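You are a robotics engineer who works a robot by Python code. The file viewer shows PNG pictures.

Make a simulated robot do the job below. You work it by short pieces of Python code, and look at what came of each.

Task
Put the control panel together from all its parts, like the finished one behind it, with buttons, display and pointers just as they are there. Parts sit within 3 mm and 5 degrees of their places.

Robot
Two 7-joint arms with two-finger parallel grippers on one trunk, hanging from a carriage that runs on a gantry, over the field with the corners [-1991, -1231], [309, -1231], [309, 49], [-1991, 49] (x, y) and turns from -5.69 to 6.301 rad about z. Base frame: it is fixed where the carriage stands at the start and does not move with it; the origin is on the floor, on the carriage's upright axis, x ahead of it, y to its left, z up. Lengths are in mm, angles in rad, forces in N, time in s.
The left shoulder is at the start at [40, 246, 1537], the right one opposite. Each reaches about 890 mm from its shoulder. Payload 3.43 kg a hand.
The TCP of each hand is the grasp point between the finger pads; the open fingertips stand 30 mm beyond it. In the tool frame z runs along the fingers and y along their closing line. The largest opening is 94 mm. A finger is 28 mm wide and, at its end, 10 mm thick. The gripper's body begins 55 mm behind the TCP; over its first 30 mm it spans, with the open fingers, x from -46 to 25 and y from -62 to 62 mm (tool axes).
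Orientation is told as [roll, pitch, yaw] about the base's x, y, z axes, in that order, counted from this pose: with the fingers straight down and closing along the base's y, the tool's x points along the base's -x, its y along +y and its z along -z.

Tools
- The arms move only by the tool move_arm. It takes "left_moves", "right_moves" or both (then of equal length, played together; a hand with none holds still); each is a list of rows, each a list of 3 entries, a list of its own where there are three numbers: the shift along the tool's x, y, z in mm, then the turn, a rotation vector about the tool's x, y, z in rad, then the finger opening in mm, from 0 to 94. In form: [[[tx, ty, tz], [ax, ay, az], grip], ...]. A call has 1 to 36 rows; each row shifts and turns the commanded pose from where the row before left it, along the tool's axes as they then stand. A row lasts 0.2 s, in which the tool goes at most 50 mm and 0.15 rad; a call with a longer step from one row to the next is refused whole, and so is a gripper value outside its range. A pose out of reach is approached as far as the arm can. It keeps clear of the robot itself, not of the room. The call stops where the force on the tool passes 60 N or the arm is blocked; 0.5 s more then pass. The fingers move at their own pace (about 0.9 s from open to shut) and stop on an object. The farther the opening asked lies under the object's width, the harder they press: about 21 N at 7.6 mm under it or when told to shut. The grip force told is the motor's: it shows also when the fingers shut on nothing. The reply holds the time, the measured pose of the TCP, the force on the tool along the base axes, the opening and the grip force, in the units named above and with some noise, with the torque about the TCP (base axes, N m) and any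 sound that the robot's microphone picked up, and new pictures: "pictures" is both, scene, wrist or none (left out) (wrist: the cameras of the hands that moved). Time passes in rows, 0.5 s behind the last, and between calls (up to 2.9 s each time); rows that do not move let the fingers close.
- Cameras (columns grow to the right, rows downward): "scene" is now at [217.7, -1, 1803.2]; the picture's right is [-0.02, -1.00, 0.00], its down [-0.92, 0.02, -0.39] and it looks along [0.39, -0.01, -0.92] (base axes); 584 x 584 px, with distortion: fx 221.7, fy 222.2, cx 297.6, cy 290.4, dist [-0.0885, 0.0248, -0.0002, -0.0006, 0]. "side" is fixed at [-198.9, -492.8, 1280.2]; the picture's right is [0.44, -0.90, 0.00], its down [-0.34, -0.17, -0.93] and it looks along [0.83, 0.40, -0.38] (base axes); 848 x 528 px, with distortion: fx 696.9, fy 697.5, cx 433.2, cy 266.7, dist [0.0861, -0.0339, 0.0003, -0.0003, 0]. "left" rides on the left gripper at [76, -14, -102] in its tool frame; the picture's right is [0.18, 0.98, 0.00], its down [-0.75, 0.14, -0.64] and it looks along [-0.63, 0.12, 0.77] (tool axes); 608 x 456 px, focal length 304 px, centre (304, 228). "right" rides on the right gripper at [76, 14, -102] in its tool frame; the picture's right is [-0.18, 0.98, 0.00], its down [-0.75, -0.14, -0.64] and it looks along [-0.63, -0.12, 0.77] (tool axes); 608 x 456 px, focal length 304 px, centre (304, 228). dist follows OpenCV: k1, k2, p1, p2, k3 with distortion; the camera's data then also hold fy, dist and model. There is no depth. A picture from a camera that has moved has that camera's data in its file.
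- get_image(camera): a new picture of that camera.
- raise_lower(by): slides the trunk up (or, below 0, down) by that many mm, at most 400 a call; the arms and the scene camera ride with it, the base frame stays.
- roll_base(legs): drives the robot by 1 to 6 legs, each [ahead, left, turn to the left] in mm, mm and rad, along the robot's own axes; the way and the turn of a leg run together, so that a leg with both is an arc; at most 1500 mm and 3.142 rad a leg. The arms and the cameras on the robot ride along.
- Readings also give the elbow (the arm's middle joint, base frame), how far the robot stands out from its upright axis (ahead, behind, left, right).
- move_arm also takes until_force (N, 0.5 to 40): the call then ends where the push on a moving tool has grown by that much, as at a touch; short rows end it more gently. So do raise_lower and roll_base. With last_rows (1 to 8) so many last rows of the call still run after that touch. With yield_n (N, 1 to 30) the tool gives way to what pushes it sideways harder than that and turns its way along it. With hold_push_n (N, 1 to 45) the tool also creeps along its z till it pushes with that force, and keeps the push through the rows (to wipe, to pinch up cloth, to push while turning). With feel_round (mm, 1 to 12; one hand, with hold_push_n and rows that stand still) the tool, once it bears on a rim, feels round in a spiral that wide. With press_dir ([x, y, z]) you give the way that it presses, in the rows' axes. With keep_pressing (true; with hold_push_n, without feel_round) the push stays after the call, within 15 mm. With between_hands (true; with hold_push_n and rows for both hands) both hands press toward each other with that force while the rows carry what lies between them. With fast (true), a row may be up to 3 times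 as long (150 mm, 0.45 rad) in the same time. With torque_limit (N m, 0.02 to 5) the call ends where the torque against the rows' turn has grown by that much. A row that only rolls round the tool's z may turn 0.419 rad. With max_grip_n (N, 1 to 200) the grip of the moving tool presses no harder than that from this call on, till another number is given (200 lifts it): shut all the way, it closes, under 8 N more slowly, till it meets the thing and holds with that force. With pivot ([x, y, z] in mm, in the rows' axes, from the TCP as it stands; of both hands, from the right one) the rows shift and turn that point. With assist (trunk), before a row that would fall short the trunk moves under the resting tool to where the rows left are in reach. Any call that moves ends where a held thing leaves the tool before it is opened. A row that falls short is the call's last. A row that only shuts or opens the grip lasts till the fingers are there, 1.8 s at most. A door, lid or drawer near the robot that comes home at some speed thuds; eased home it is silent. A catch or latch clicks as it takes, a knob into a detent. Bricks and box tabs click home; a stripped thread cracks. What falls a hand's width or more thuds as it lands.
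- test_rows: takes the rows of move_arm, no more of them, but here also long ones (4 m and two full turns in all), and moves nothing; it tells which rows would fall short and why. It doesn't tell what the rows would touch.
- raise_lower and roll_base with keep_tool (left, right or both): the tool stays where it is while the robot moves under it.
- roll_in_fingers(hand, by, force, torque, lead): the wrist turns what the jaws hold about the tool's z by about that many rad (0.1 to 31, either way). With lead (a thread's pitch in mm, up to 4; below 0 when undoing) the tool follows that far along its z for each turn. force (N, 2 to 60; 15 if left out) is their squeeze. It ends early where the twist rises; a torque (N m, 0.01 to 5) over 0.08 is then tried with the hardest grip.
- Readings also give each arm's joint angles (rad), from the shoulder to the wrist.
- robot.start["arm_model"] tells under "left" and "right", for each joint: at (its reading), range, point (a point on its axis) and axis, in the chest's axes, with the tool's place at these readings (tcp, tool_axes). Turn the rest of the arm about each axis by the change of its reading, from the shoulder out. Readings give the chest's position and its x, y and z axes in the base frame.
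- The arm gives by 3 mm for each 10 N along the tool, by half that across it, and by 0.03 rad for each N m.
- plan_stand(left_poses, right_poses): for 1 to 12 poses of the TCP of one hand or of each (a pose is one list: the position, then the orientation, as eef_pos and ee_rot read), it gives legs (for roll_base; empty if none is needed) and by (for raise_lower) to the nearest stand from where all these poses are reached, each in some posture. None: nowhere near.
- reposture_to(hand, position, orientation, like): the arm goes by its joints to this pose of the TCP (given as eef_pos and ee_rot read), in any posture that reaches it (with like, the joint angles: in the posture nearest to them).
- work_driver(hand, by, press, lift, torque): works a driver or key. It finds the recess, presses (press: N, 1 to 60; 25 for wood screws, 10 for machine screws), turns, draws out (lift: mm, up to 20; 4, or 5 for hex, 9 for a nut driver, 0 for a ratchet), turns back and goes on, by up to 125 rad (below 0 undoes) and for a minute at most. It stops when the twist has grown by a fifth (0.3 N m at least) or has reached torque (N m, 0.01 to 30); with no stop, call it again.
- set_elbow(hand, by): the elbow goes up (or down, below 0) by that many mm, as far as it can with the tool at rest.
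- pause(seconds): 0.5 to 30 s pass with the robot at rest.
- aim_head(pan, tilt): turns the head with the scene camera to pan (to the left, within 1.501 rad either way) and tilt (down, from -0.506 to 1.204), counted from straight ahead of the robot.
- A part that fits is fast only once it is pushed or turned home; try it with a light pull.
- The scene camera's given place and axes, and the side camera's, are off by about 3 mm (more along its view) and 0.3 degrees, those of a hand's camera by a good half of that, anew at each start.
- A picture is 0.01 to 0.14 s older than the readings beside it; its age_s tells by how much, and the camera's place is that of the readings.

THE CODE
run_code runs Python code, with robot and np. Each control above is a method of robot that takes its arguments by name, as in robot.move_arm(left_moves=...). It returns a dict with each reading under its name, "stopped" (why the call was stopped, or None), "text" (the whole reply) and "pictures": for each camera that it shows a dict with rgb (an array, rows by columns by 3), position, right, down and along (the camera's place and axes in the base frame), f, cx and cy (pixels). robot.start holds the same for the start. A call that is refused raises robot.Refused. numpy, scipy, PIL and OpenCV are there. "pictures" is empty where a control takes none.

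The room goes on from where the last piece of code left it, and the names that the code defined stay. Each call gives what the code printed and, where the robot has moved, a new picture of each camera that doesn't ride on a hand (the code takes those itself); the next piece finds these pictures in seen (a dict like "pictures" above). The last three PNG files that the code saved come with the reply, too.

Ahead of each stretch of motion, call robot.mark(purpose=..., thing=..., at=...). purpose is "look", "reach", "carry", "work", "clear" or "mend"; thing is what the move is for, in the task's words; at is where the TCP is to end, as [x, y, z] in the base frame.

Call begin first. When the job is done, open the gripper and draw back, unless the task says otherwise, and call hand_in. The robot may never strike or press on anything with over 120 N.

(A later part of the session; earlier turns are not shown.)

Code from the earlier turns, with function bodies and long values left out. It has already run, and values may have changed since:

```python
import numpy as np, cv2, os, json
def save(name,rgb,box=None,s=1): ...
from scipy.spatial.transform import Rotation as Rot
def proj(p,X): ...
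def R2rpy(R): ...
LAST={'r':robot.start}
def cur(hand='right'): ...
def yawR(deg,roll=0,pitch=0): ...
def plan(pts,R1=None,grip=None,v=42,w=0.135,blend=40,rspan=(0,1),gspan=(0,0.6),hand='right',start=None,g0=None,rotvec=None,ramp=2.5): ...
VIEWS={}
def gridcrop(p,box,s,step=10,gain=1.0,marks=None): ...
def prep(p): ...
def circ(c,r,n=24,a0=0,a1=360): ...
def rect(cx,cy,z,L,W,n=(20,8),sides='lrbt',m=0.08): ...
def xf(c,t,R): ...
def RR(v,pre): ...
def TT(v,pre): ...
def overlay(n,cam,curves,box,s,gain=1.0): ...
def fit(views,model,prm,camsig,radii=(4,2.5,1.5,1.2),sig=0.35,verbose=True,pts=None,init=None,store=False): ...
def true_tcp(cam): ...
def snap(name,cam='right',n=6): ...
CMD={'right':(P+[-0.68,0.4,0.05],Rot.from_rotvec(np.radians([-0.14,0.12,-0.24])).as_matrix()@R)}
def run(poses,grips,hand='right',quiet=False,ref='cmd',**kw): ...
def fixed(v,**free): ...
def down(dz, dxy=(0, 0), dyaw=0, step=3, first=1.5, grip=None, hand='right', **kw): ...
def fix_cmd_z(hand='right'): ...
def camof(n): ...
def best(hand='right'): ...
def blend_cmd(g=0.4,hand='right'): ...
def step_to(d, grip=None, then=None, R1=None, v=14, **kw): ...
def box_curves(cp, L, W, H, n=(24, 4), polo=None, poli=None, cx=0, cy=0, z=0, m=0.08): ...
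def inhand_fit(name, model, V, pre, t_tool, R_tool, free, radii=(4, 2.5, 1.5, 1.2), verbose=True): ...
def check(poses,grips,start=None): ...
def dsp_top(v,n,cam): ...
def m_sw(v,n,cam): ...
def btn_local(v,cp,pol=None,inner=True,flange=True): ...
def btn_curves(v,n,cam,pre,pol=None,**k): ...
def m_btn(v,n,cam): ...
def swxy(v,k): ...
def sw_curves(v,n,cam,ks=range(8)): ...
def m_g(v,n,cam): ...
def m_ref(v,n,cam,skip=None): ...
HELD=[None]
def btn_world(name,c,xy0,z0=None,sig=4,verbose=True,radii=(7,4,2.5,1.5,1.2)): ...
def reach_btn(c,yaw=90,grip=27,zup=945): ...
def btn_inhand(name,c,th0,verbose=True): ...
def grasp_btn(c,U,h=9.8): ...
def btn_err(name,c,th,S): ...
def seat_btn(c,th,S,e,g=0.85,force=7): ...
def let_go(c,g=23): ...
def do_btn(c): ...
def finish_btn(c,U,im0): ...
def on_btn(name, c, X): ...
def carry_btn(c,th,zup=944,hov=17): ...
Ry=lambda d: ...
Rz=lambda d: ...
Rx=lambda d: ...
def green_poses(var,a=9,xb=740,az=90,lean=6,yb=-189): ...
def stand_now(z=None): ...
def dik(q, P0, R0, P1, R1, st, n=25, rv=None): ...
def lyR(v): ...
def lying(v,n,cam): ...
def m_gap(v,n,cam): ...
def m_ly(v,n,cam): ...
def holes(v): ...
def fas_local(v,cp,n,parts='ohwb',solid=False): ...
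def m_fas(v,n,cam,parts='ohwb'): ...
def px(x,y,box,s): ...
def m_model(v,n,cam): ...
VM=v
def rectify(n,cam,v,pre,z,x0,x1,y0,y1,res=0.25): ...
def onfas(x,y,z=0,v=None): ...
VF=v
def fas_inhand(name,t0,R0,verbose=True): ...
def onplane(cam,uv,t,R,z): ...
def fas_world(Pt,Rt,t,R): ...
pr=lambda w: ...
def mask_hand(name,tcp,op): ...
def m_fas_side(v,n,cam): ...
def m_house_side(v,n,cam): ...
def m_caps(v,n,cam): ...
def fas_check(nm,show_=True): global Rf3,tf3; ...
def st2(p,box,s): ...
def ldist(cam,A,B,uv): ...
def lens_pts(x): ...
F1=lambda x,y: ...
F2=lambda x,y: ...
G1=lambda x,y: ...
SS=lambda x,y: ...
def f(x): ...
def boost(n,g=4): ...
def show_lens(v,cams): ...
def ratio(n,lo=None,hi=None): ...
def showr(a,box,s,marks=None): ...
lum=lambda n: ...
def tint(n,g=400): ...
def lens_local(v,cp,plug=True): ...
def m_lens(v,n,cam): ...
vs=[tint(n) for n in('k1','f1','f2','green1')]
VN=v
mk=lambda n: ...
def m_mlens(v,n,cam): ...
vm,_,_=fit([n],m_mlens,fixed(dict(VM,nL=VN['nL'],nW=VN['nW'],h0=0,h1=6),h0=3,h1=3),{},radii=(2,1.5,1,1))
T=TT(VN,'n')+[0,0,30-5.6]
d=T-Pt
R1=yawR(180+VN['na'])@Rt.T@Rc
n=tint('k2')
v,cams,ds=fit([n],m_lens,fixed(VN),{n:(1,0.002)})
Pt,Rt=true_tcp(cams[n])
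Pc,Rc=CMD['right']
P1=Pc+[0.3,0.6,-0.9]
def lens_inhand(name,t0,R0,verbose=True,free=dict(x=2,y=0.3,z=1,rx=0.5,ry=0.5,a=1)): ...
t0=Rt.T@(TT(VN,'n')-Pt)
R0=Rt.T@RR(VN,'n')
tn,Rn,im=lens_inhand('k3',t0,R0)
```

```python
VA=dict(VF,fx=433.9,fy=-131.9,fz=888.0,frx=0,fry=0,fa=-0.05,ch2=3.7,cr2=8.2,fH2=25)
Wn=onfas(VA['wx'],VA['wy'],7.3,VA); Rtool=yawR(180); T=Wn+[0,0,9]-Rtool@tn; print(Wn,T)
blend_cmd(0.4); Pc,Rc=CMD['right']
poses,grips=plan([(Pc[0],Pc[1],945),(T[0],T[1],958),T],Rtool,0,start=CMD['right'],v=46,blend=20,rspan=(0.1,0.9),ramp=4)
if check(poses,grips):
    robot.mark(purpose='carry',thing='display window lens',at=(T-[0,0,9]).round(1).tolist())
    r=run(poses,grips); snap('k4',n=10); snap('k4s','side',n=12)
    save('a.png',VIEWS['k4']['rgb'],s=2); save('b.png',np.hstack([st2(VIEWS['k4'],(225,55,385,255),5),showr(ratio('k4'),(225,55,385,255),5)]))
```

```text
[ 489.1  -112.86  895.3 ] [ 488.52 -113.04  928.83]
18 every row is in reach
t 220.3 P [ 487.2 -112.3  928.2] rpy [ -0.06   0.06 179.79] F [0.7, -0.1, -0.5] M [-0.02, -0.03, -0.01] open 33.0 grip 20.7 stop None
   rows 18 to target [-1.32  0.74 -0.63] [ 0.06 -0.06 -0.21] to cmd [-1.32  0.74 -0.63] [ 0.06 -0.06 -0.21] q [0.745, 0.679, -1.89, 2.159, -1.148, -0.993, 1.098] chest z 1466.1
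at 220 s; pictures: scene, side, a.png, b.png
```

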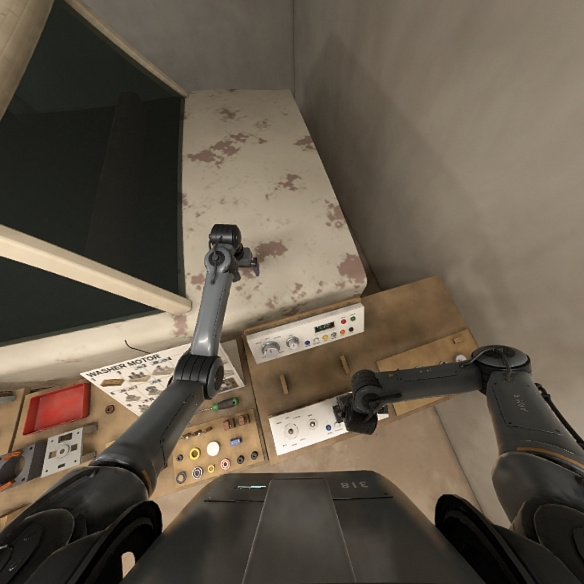

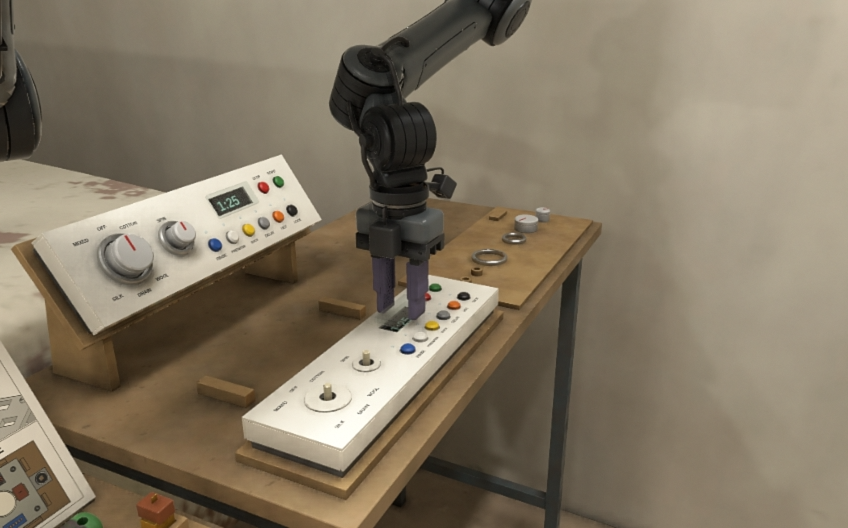

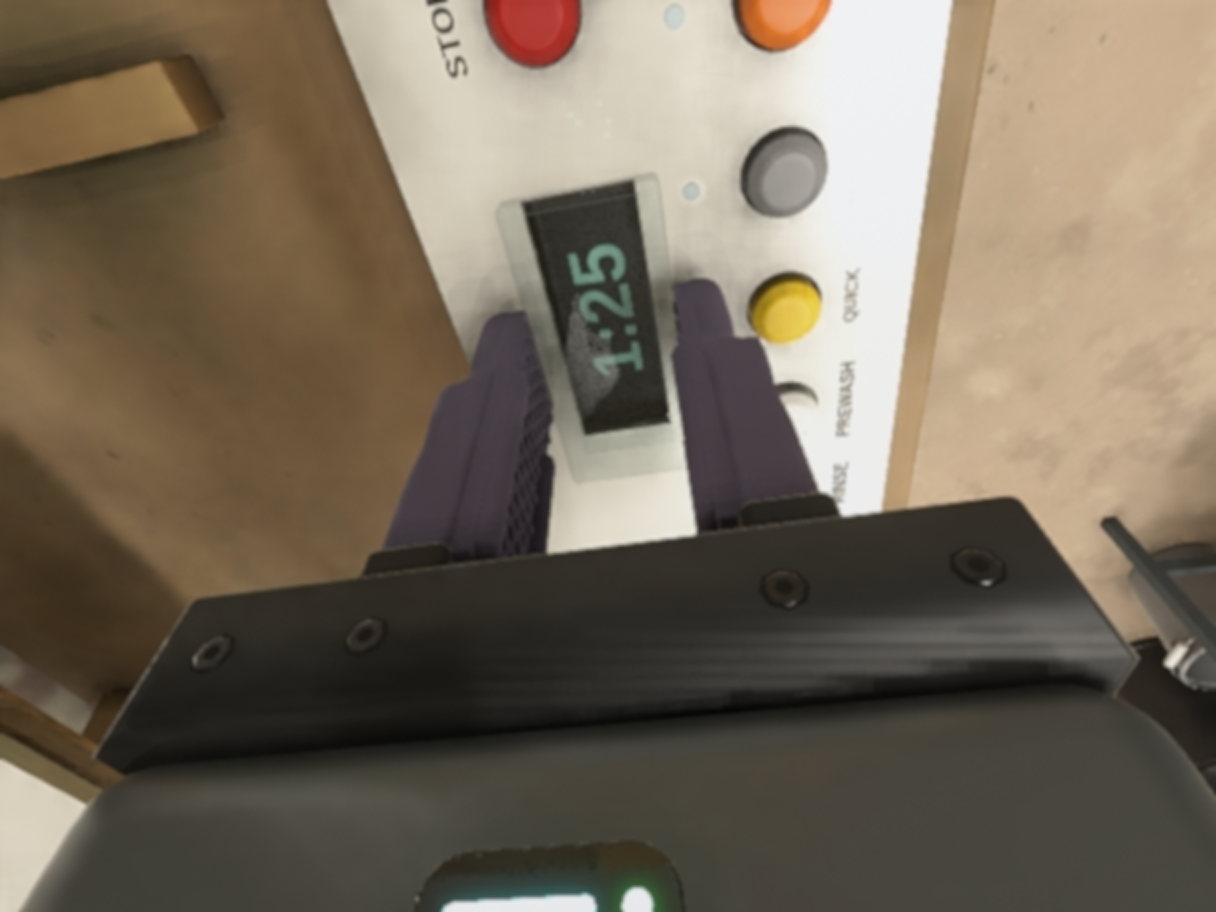

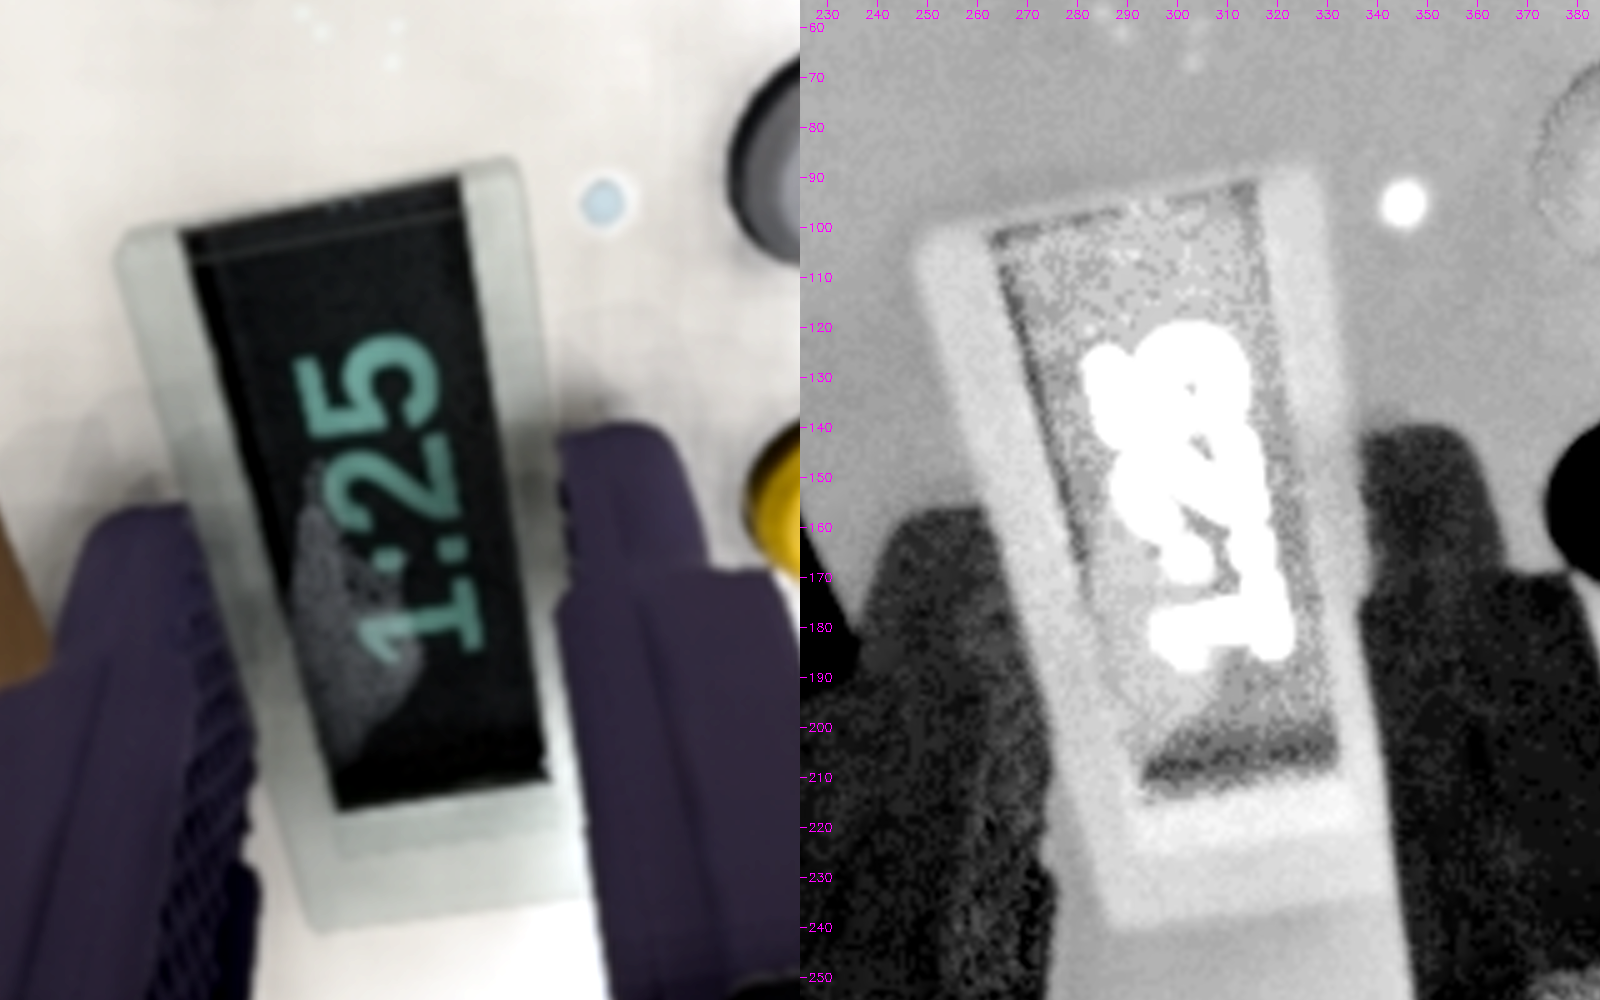

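```python
def m_panel(v,n,cam,win=True):
    t,R=TT(v,'f'),RR(v,'f'); cp=R.T@(cam['position']-t); ox,oy=v['fox'],v['foy']
    o=[]
    for s_,vis in (('l',cp[0]<ox-v['fL']/2),('r',cp[0]>ox+v['fL']/2),('b',cp[1]<oy-v['fW']/2),('t',cp[1]>oy+v['fW']/2)):
        o.append((rect(ox,oy,-v['fH'] if vis else 0,v['fL'],v['fW'],(80,24),s_,0.02),(-0.3,-0.6,-1)))
    for k,(x,y) in enumerate(holes(v)):
        a=np.degrees(np.arctan2(cp[1]-y,cp[0]-x)); o.append((circ((x,y,0),v['cr'],10,a-70,a+70),1))
    if win: o+=fas_local(v,cp,'i','w')
    return [(xf(c,t,R),p_) for c,p_ in o]
def loc_panel(name,model=m_panel,verbose=True,sig=(1.2,0.002)):
    v,cams,ds=fit([name],model,fixed(VA),{name:sig},store=True,verbose=verbose); return true_tcp(camof(name))
Pt,Rt=loc_panel('k4'); e=Pt+Rt@tn-Wn; er=np.degrees(Rot.from_matrix(Rt@Rn@RR(VA,'f').T).as_rotvec()); print(e,er, best()[0]+Rt@tn-Wn)
er=(er+90)%180-90
save('a.png',overlay('k4',camof('k4'),m_panel(VA,'k4',camof('k4')),(150,0,500,280),4,0.8))
```

```text
k4 101 med|r| 0.13 [ 0.86 -1.05  0.74 -0.53 -0.31  1.21]
[-0.41 -0.44  9.09] [ 0.   -0.08 -0.11] [-0.11  0.83  9.44]
at 220 s; pictures: a.png
```

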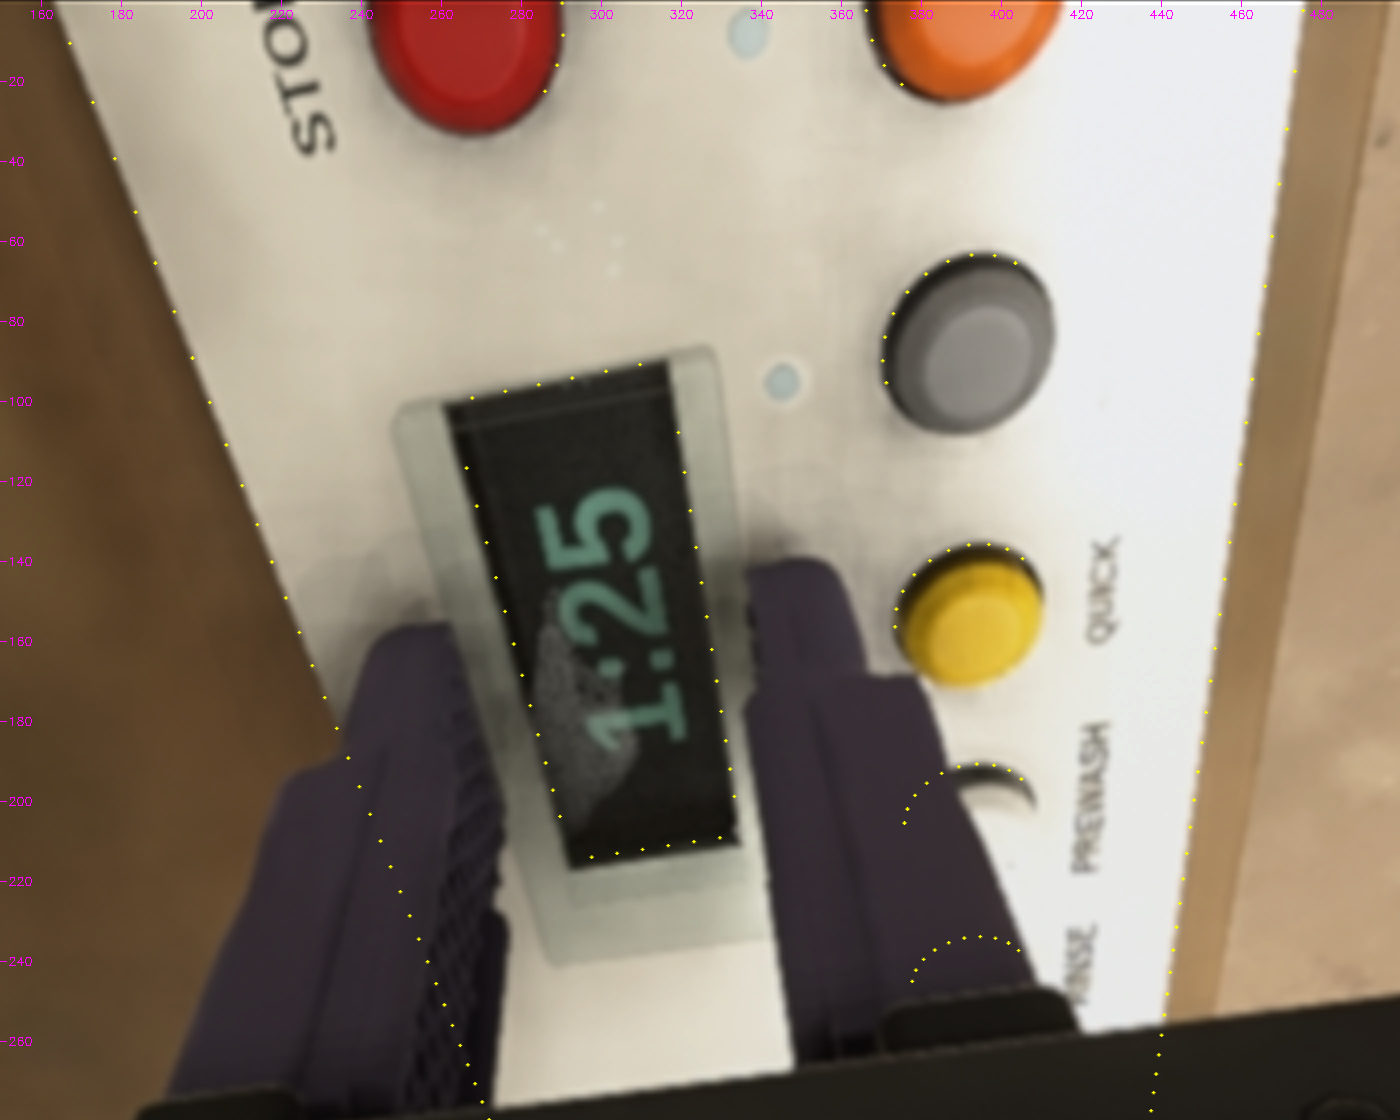

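```python
r=down(12.8,(0.3,0.35),dyaw=0.08,step=2.0,first=1.2,until_force=9)
if r['stopped']: fix_cmd_z()
snap('k5',n=10); snap('k5s','side',n=12)
Pt,Rt=loc_panel('k5'); e=Pt+Rt@tn-Wn; er=np.degrees(Rot.from_matrix(Rt@Rn@RR(VA,'f').T).as_rotvec()); print(e,er, best()[0]+Rt@tn-Wn)
save('a.png',np.hstack([st2(VIEWS['k5'],(225,55,385,255),5),gridcrop(VIEWS['k5s'],(360,270,460,370),10,gain=0.7)]))
```

```text
t 222.2 P [ 488.3 -113.5  921. ] rpy [   0.06    0.06 -179.74] F [-1.2, 0.5, 1.1] M [-0.03, -0.06, 0.03] open 33.0 grip 21.1 stop stopped in row 7 (right hand): the force on the tool changed by as much as was asked; the commanded pose now lies on the row's line, as far along as the tool got
   >> heard: snap
   >> stopped in row 7 (right hand): the force on the tool changed by as much as was asked; the commanded pose now lies on the row's line, as far along as the tool got
   rows 7 to target [-0.52 -0.81  4.97] [-0.06 -0.06  0.18] to cmd [-0.52 -0.81  4.97] [-0.06 -0.06  0.18] q [0.738, 0.681, -1.895, 2.136, -1.108, -0.993, 1.045] chest z 1466.0

   k5 99 med|r| 0.13 [ 0.4   0.78  0.22  0.54 -0.72  0.14]
[0.29 0.35 1.34] [-0.05 -0.11  0.3 ] [0.7  0.98 2.13]
at 222 s; pictures: scene, side, a.png
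```

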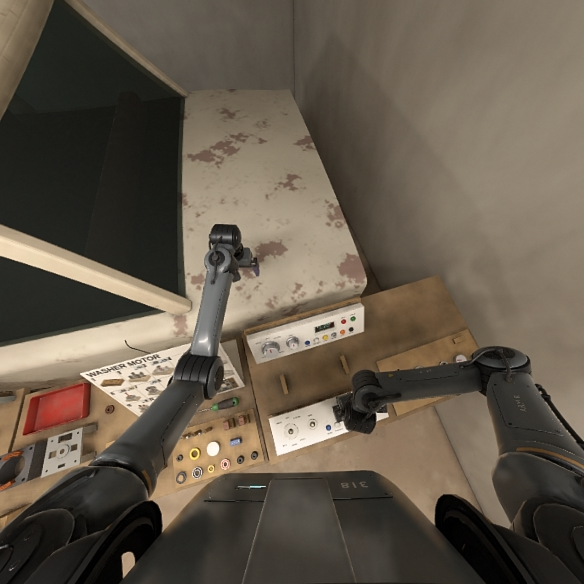

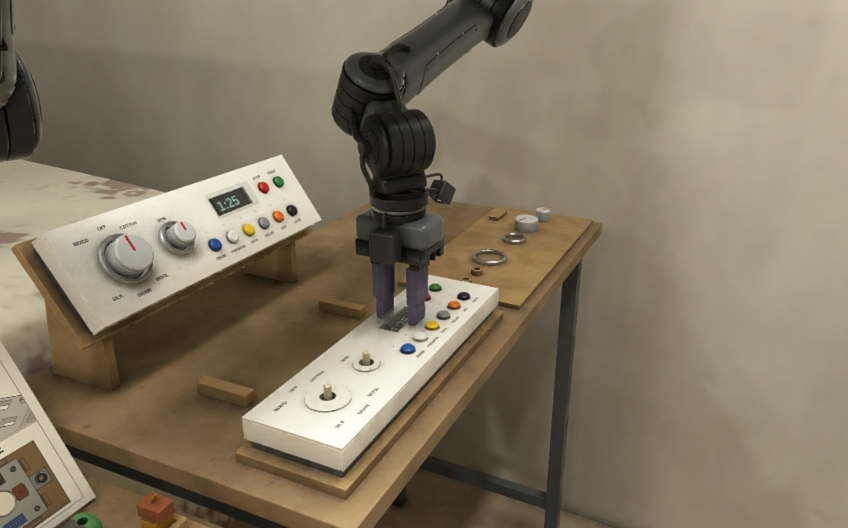

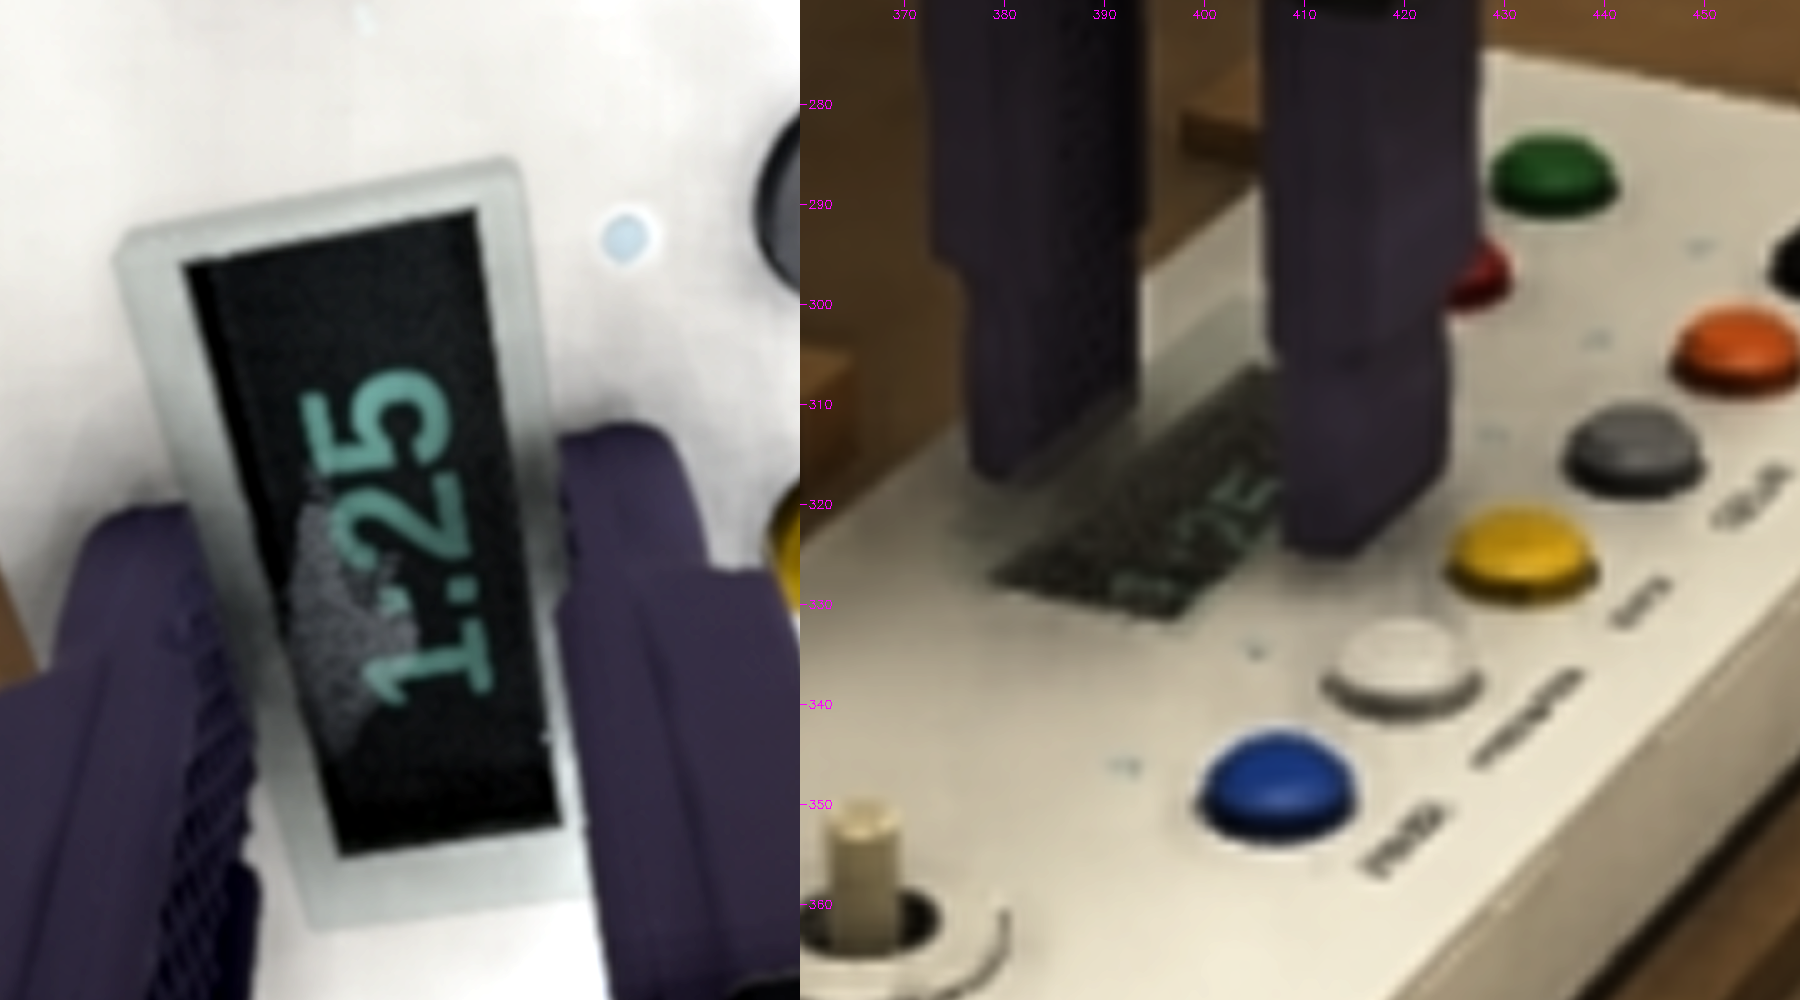

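```python
def mean_f(r): return np.array(r['right_mean force'])
def pull(thing,dz=1.5):
    Pc,Rc=CMD['right']; robot.mark(purpose='work',thing=thing,at=(Pc+[0,0,dz]).round(1).tolist())
    z0=LAST['r']['right_eef_pos'][2] if 'right_eef_pos' in LAST['r'] else cur()[0][2]
    r=run([(Pc+[0,0,dz],Rc)]*4,[0]*4); print('mean',mean_f(r),'rose',cur()[0][2]-z0); return mean_f(r)[2]
fz=pull('display window lens',1.6)
snap('k6',n=6); Pt,Rt=loc_panel('k6'); print(Pt+Rt@tn-Wn)
if fz<-1.5:
    Pc,Rc=CMD['right']; robot.mark(purpose='clear',thing='display window lens',at=(Pc-[0,0,1]).round(1).tolist())
    r=run([(Pc-[0,0,1.0],Rc)],[41]); HELD[0]=None; snap('k7',n=6); save('a.png',st2(VIEWS['k7'],(225,55,385,255),5))
```

```text
t 223.1 P [ 489.1 -111.8  922.4] rpy [   0.06    0.06 -179.74] F [-0.5, -0.2, -0.4] M [-0.03, -0.02, 0.0] open 33.0 grip 20.6 stop None
   >> heard: pop
   rows 4 to target [ 0.28  0.89 -0.2 ] [-0.06 -0.06  0.18] to cmd [ 0.28  0.89 -0.2 ] [-0.06 -0.06  0.18] q [0.74, 0.684, -1.895, 2.143, -1.112, -0.993, 1.049] chest z 1466.1
mean [-0.72  0.18 -0.94] rose 1.3999999999999773

   k6 100 med|r| 0.14 [ 0.18 -0.99  0.73 -0.08 -0.17  0.82]
[0.79 0.15 3.29]
at 223 s; pictures: scene, side
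```

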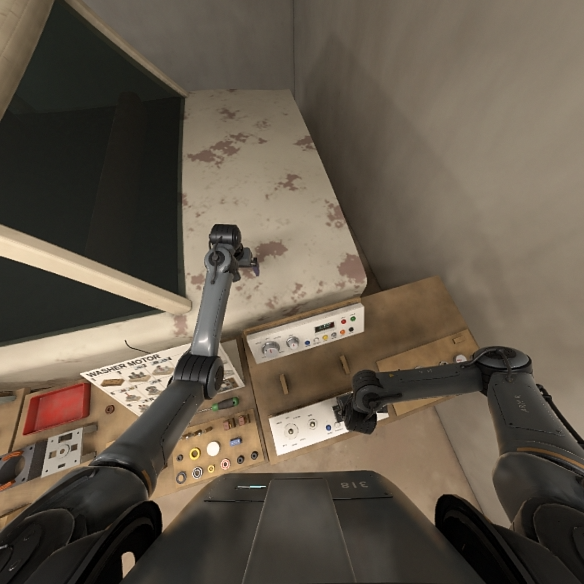

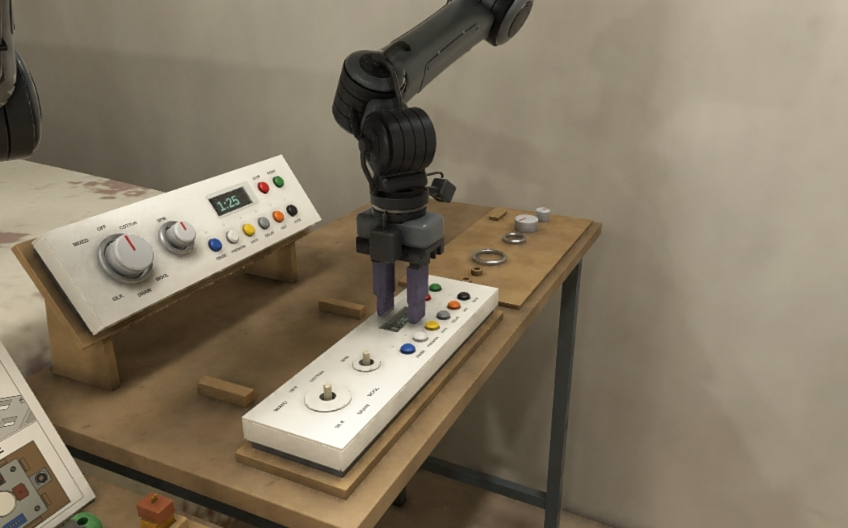

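```python
Pc,Rc=CMD['right']; robot.mark(purpose='mend',thing='display window lens',at=(Pc-[0.5,0,2.2]).round(1).tolist())
r=down(7,(-0.5,-0.1),dyaw=-0.15,step=1.5,first=1.0,until_force=11)
if r['stopped']: fix_cmd_z()
snap('k7',n=10); Pt,Rt=loc_panel('k7'); e=Pt+Rt@tn-Wn; er=np.degrees(Rot.from_matrix(Rt@Rn@RR(VA,'f').T).as_rotvec()); print(e,er, best()[0]+Rt@tn-Wn)
```

```text
t 224.7 P [ 488.  -113.   920.5] rpy [   0.06    0.06 -179.74] F [-0.5, -0.1, 0.9] M [0.01, 0.0, 0.05] open 33.0 grip 21.0 stop stopped in row 5 (right hand): the force on the tool changed by as much as was asked; the commanded pose now lies on the row's line, as far along as the tool got
   >> heard: snap
   >> stopped in row 5 (right hand): the force on the tool changed by as much as was asked; the commanded pose now lies on the row's line, as far along as the tool got
   rows 5 to target [-0.32 -0.21  4.9 ] [-0.06 -0.06  0.33] to cmd [-0.32 -0.21  4.9 ] [-0.06 -0.06  0.33] q [0.735, 0.681, -1.892, 2.136, -1.11, -0.993, 1.045] chest z 1465.9

   k7 100 med|r| 0.12 [ 0.69  0.33  0.7   0.21 -0.66  0.25]
[0.27 0.36 1.32] [-0.07 -0.1   0.3 ] [0.24 0.92 1.89]
at 225 s; pictures: scene, side
```

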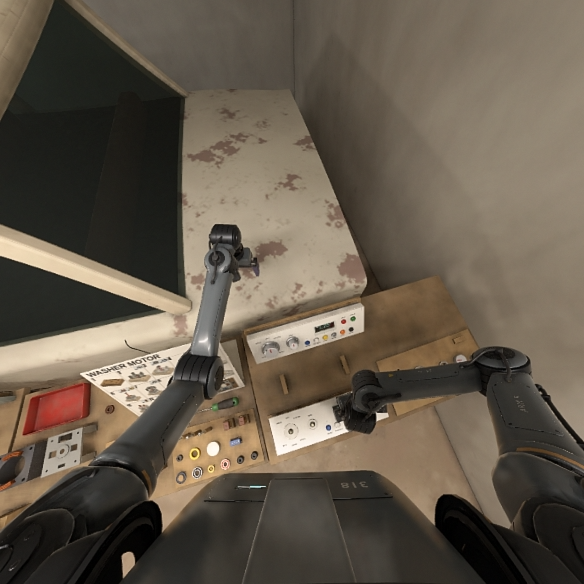

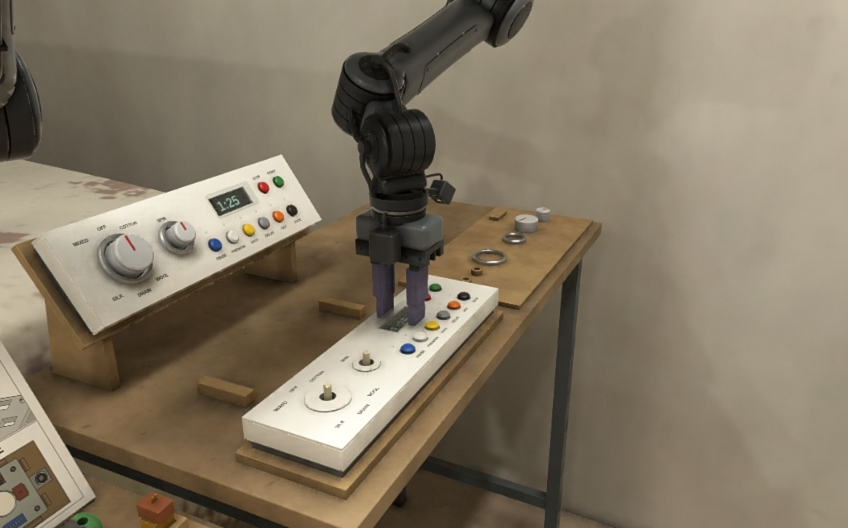

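```python
Pc,Rc=CMD['right']; robot.mark(purpose='clear',thing='display window lens',at=Pc.round(1).tolist())
r=run([(Pc,Rc)],[41]); HELD[0]=None; snap('k8',n=8); snap('k8s','side',n=16)
for nm,X in(('bigring',[813,-107,851]),('smallring',[917,-112,851]),('bigknob',[990,-110,865]),('smallknob',[1055,-123,865])):
    out=[]
    for n,p in VIEWS.items():
        if n.endswith(('_t','h','r','b')) or p['rgb'].shape[1]!=608 or p['cam']!='right': continue
        cam=camof(n); X=np.array(X,float); uv=proj(cam,X); z=(X-cam['position'])@cam['along']
        if z>0 and 15<uv[0]<593 and 15<uv[1]<441:
            c=proj(cam,circ(X,26,16)[0]).round().astype(int); ok=(c[:,0]>=0)&(c[:,0]<608)&(c[:,1]>=0)&(c[:,1]<456); c=c[ok]
            fr=(~prep(p)['mask'][c[:,1],c[:,0]]).sum()/16
            if fr>0.55: out.append('%s(%d,%.1f)'%(n,z,fr))
    print(nm,' '.join(out))
save('a.png',np.hstack([gridcrop(VIEWS['e1'],(105,190,220,280),7,gain=1.1),gridcrop(VIEWS['f1'],(300,190,400,280),7,gain=1.1)]))
save('b.png',np.hstack([gridcrop(VIEWS['h1s'],(90,205,200,295),8,gain=1.1),gridcrop(VIEWS['k8s'],(295,335,395,425),8,gain=0.6)]))
```

```text
t 225.7 P [ 488.  -113.   920.5] rpy [  0.     0.   179.74] F [-0.2, -0.3, 0.8] M [-0.01, 0.01, 0.0] open 41.2 grip 0.0 stop None
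   >> heard: pop
   rows 1 to target [-0.32 -0.21  0.  ] [-0.    0.   -0.19] to cmd [-0.32 -0.21  0.  ] [-0.    0.   -0.19] q [0.733, 0.682, -1.89, 2.135, -1.11, -0.993, 1.052] chest z 1466.1
bigring e1(201,1.0) e2(186,1.0) white1(190,0.9) white2(174,1.0) orange1(214,0.6) red1(200,1.0) red2(181,0.6) grey1(195,0.9) grey2(175,0.6) black3(237,0.7) g5(208,1.0) g6(213,1.0) g7(213,1.0)
smallring f1(217,0.8) white1(199,0.6) orange1(223,0.6) black1(200,1.0) black2(183,0.6) yellow1(193,1.0) yellow2(175,0.9) g5(216,0.8) g6(221,1.0) g7(221,1.0) green1(237,0.8) green2(222,0.6)
bigknob orange1(222,0.8) orange2(203,0.6) blue1(216,0.6) k1(180,0.6) k3(162,0.6)
smallknob f1(161,0.7) blue1(215,1.0) blue2(197,0.8) red1(208,1.0) red2(189,0.6) k1(138,1.0) k2(120,1.0) k3(120,1.0)
at 226 s; pictures: scene, side, a.png, b.png
```

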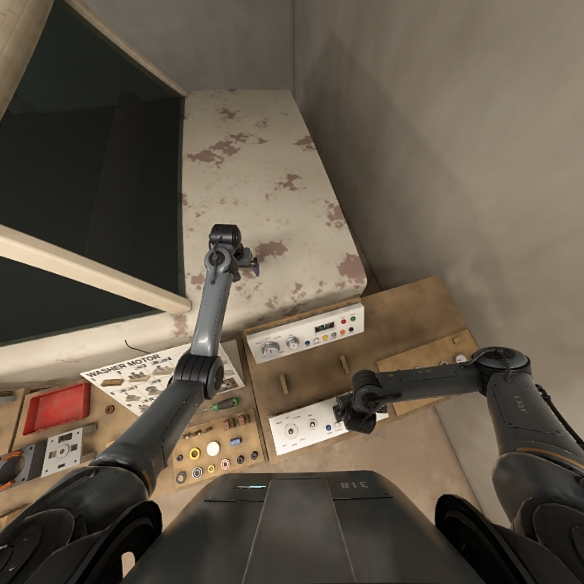

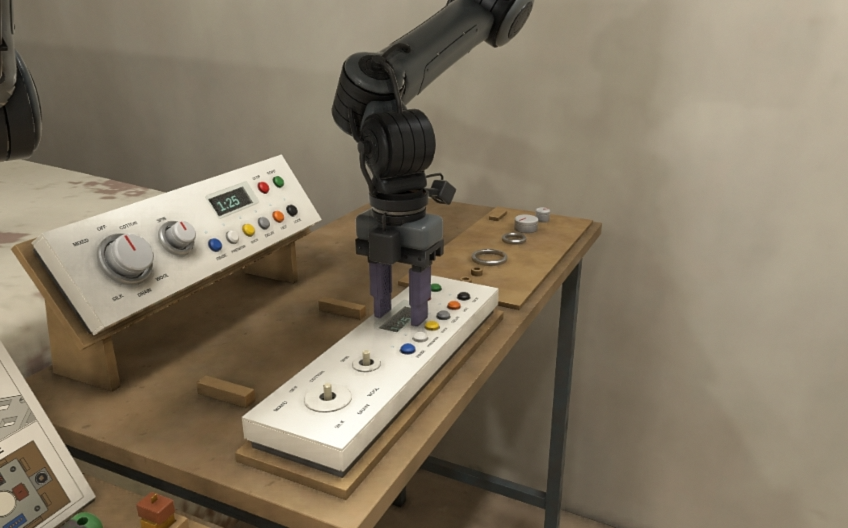

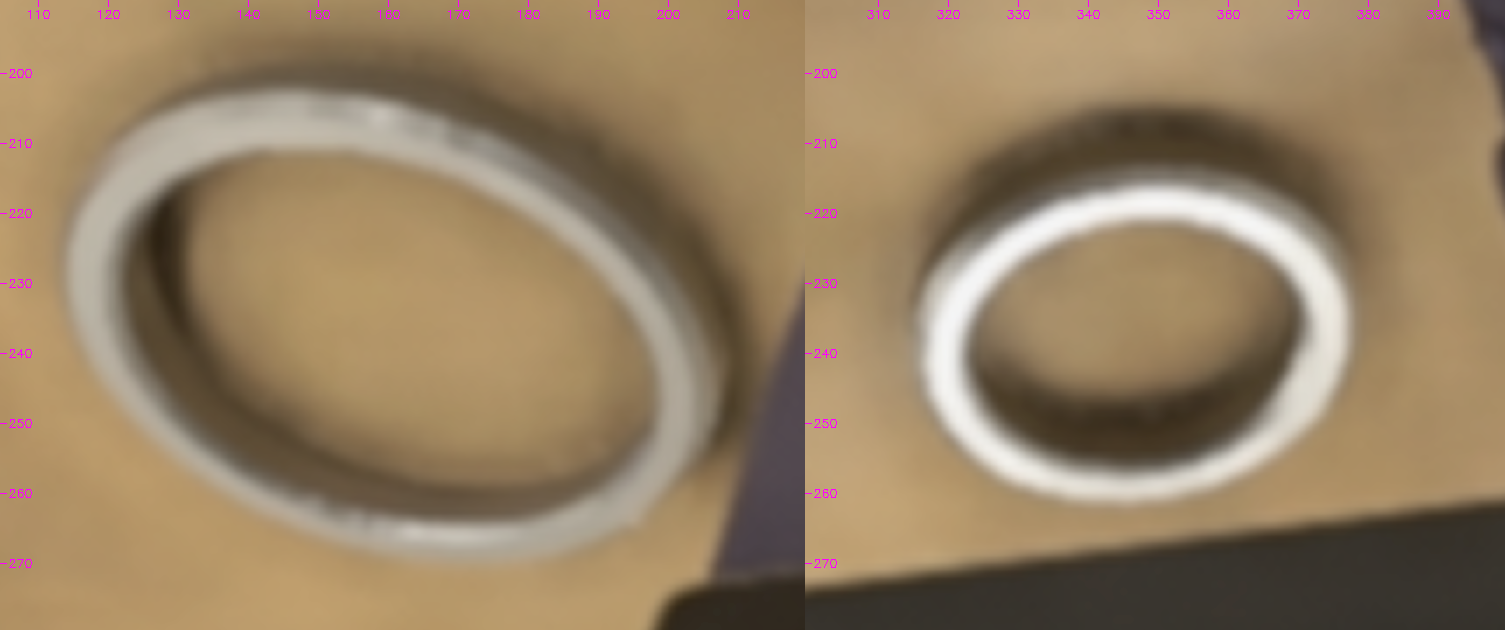

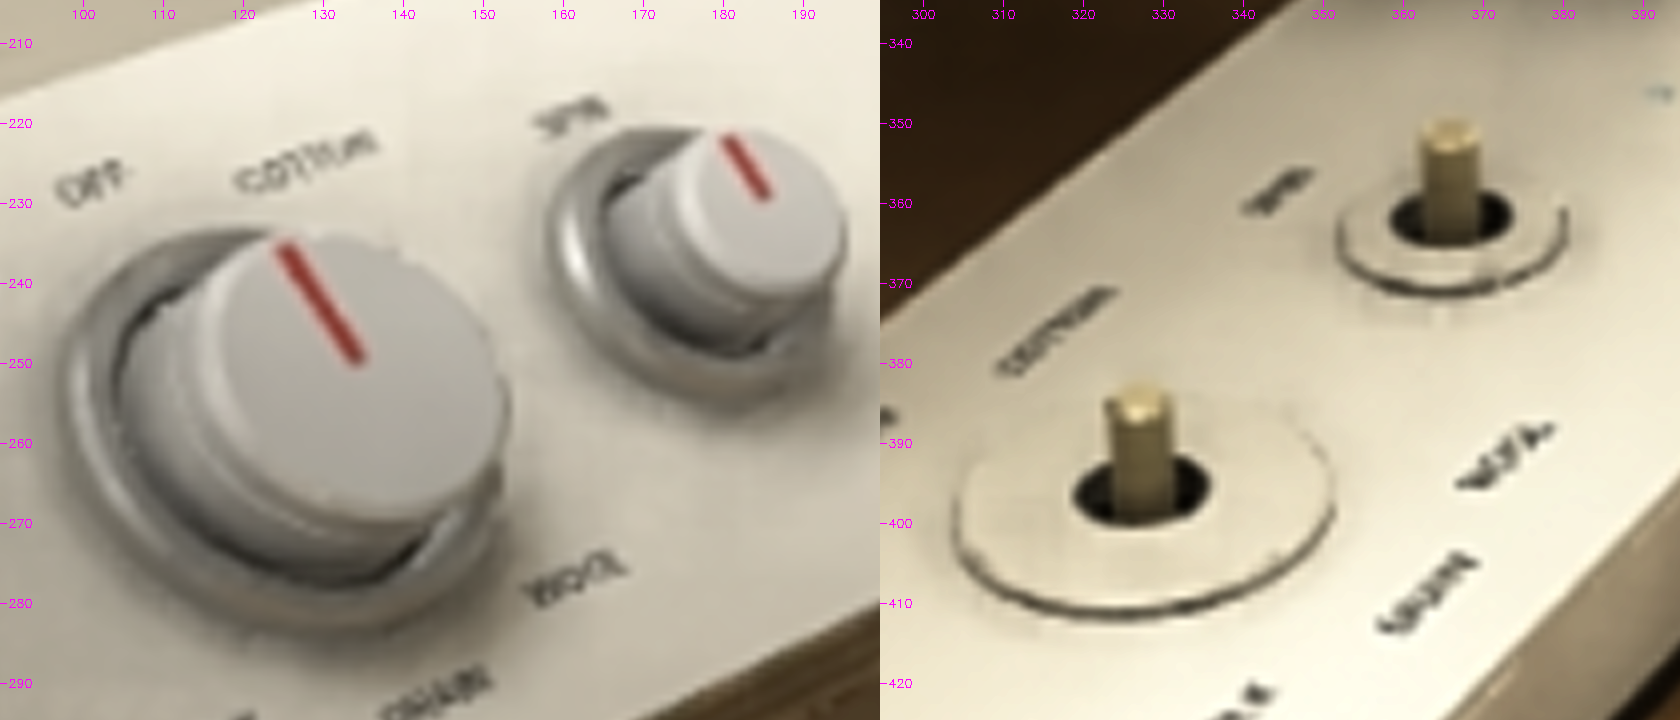

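```python
print(r['text'][-300:])
Pt,Rt=loc_panel('k8')
def m_lensw(v,n,cam):
    t,R=TT(v,'n'),RR(v,'n'); cp=R.T@(cam['position']-t)
    return [(xf(c,t,R),p_) for c,p_ in box_curves(cp,v['nL'],v['nW'],v['nT'],(20,10),polo=1,m=0.1)]
ims=[]
for nm in('k5','k6','k7','k8'):
    n=boost(nm,2)
    v,cams,_=fit([n],m_lensw,fixed(dict(VN,nx=Wn[0],ny=Wn[1],nz=Wn[2]+1.3,na=0),nx=1,ny=1,nz=2,na=1,nrx=2,nry=2),{})
    print('   ->',TT(v,'n')-Wn)
    ims.append(st2(VIEWS[nm],(235,70,365,250),4))
save('a.png',np.hstack([ims[0],ims[2],ims[3]]))
save('b.png',np.hstack([gridcrop(VIEWS[n],(365,290,435,345),11,gain=0.8) for n in('k5s','k8s')]))
```

```text
6, -4.363]
trunk travel left (down, up): [-618.0, 163.0]
robot x, y, heading: [303.0, -204.1, 1.299]
stands out: [641.0, 94.0, 306.0, 511.0]
chest position: [304.7, -201.9, 1466.1]
chest axes: [[0.2684, 0.9633, 0.0], [-0.9633, 0.2684, 0.0], [0.0, 0.0, 1.0]]
head pan, tilt: [-0.017, 1.176]
heard: pop

   k8 97 med|r| 0.13 [ 0.69  0.26  0.75  0.42 -0.94  0.5 ]
nx=489.33(0.17)  ny=-112.81(0.11)  nz=896.99(0.46)  na=0.01(0.19)  nrx=-0.17(0.86)  nry=-0.09(0.47)
   k5b 32 med|r| 0.05 
   -> [0.23 0.05 1.69]
nx=489.70(0.17)  ny=-112.94(0.11)  nz=898.59(0.48)  na=0.01(0.19)  nrx=0.11(0.85)  nry=0.29(0.49)
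   k6b 32 med|r| 0.08 
   -> [ 0.6  -0.08  3.29]
nx=489.29(0.16)  ny=-112.80(0.11)  nz=896.89(0.46)  na=0.05(0.19)  nrx=-0.04(0.87)  nry=-0.06(0.46)
   k7b 32 med|r| 0.04 
   -> [0.19 0.06 1.59]
nx=489.29(0.14)  ny=-112.84(0.07)  nz=896.65(0.38)  na=-0.43(0.15)  nrx=0.16(0.83)  nry=-0.09(0.42)
   k8b 51 med|r| 0.11 
   -> [0.19 0.02 1.35]
at 226 s; pictures: a.png, b.png
```

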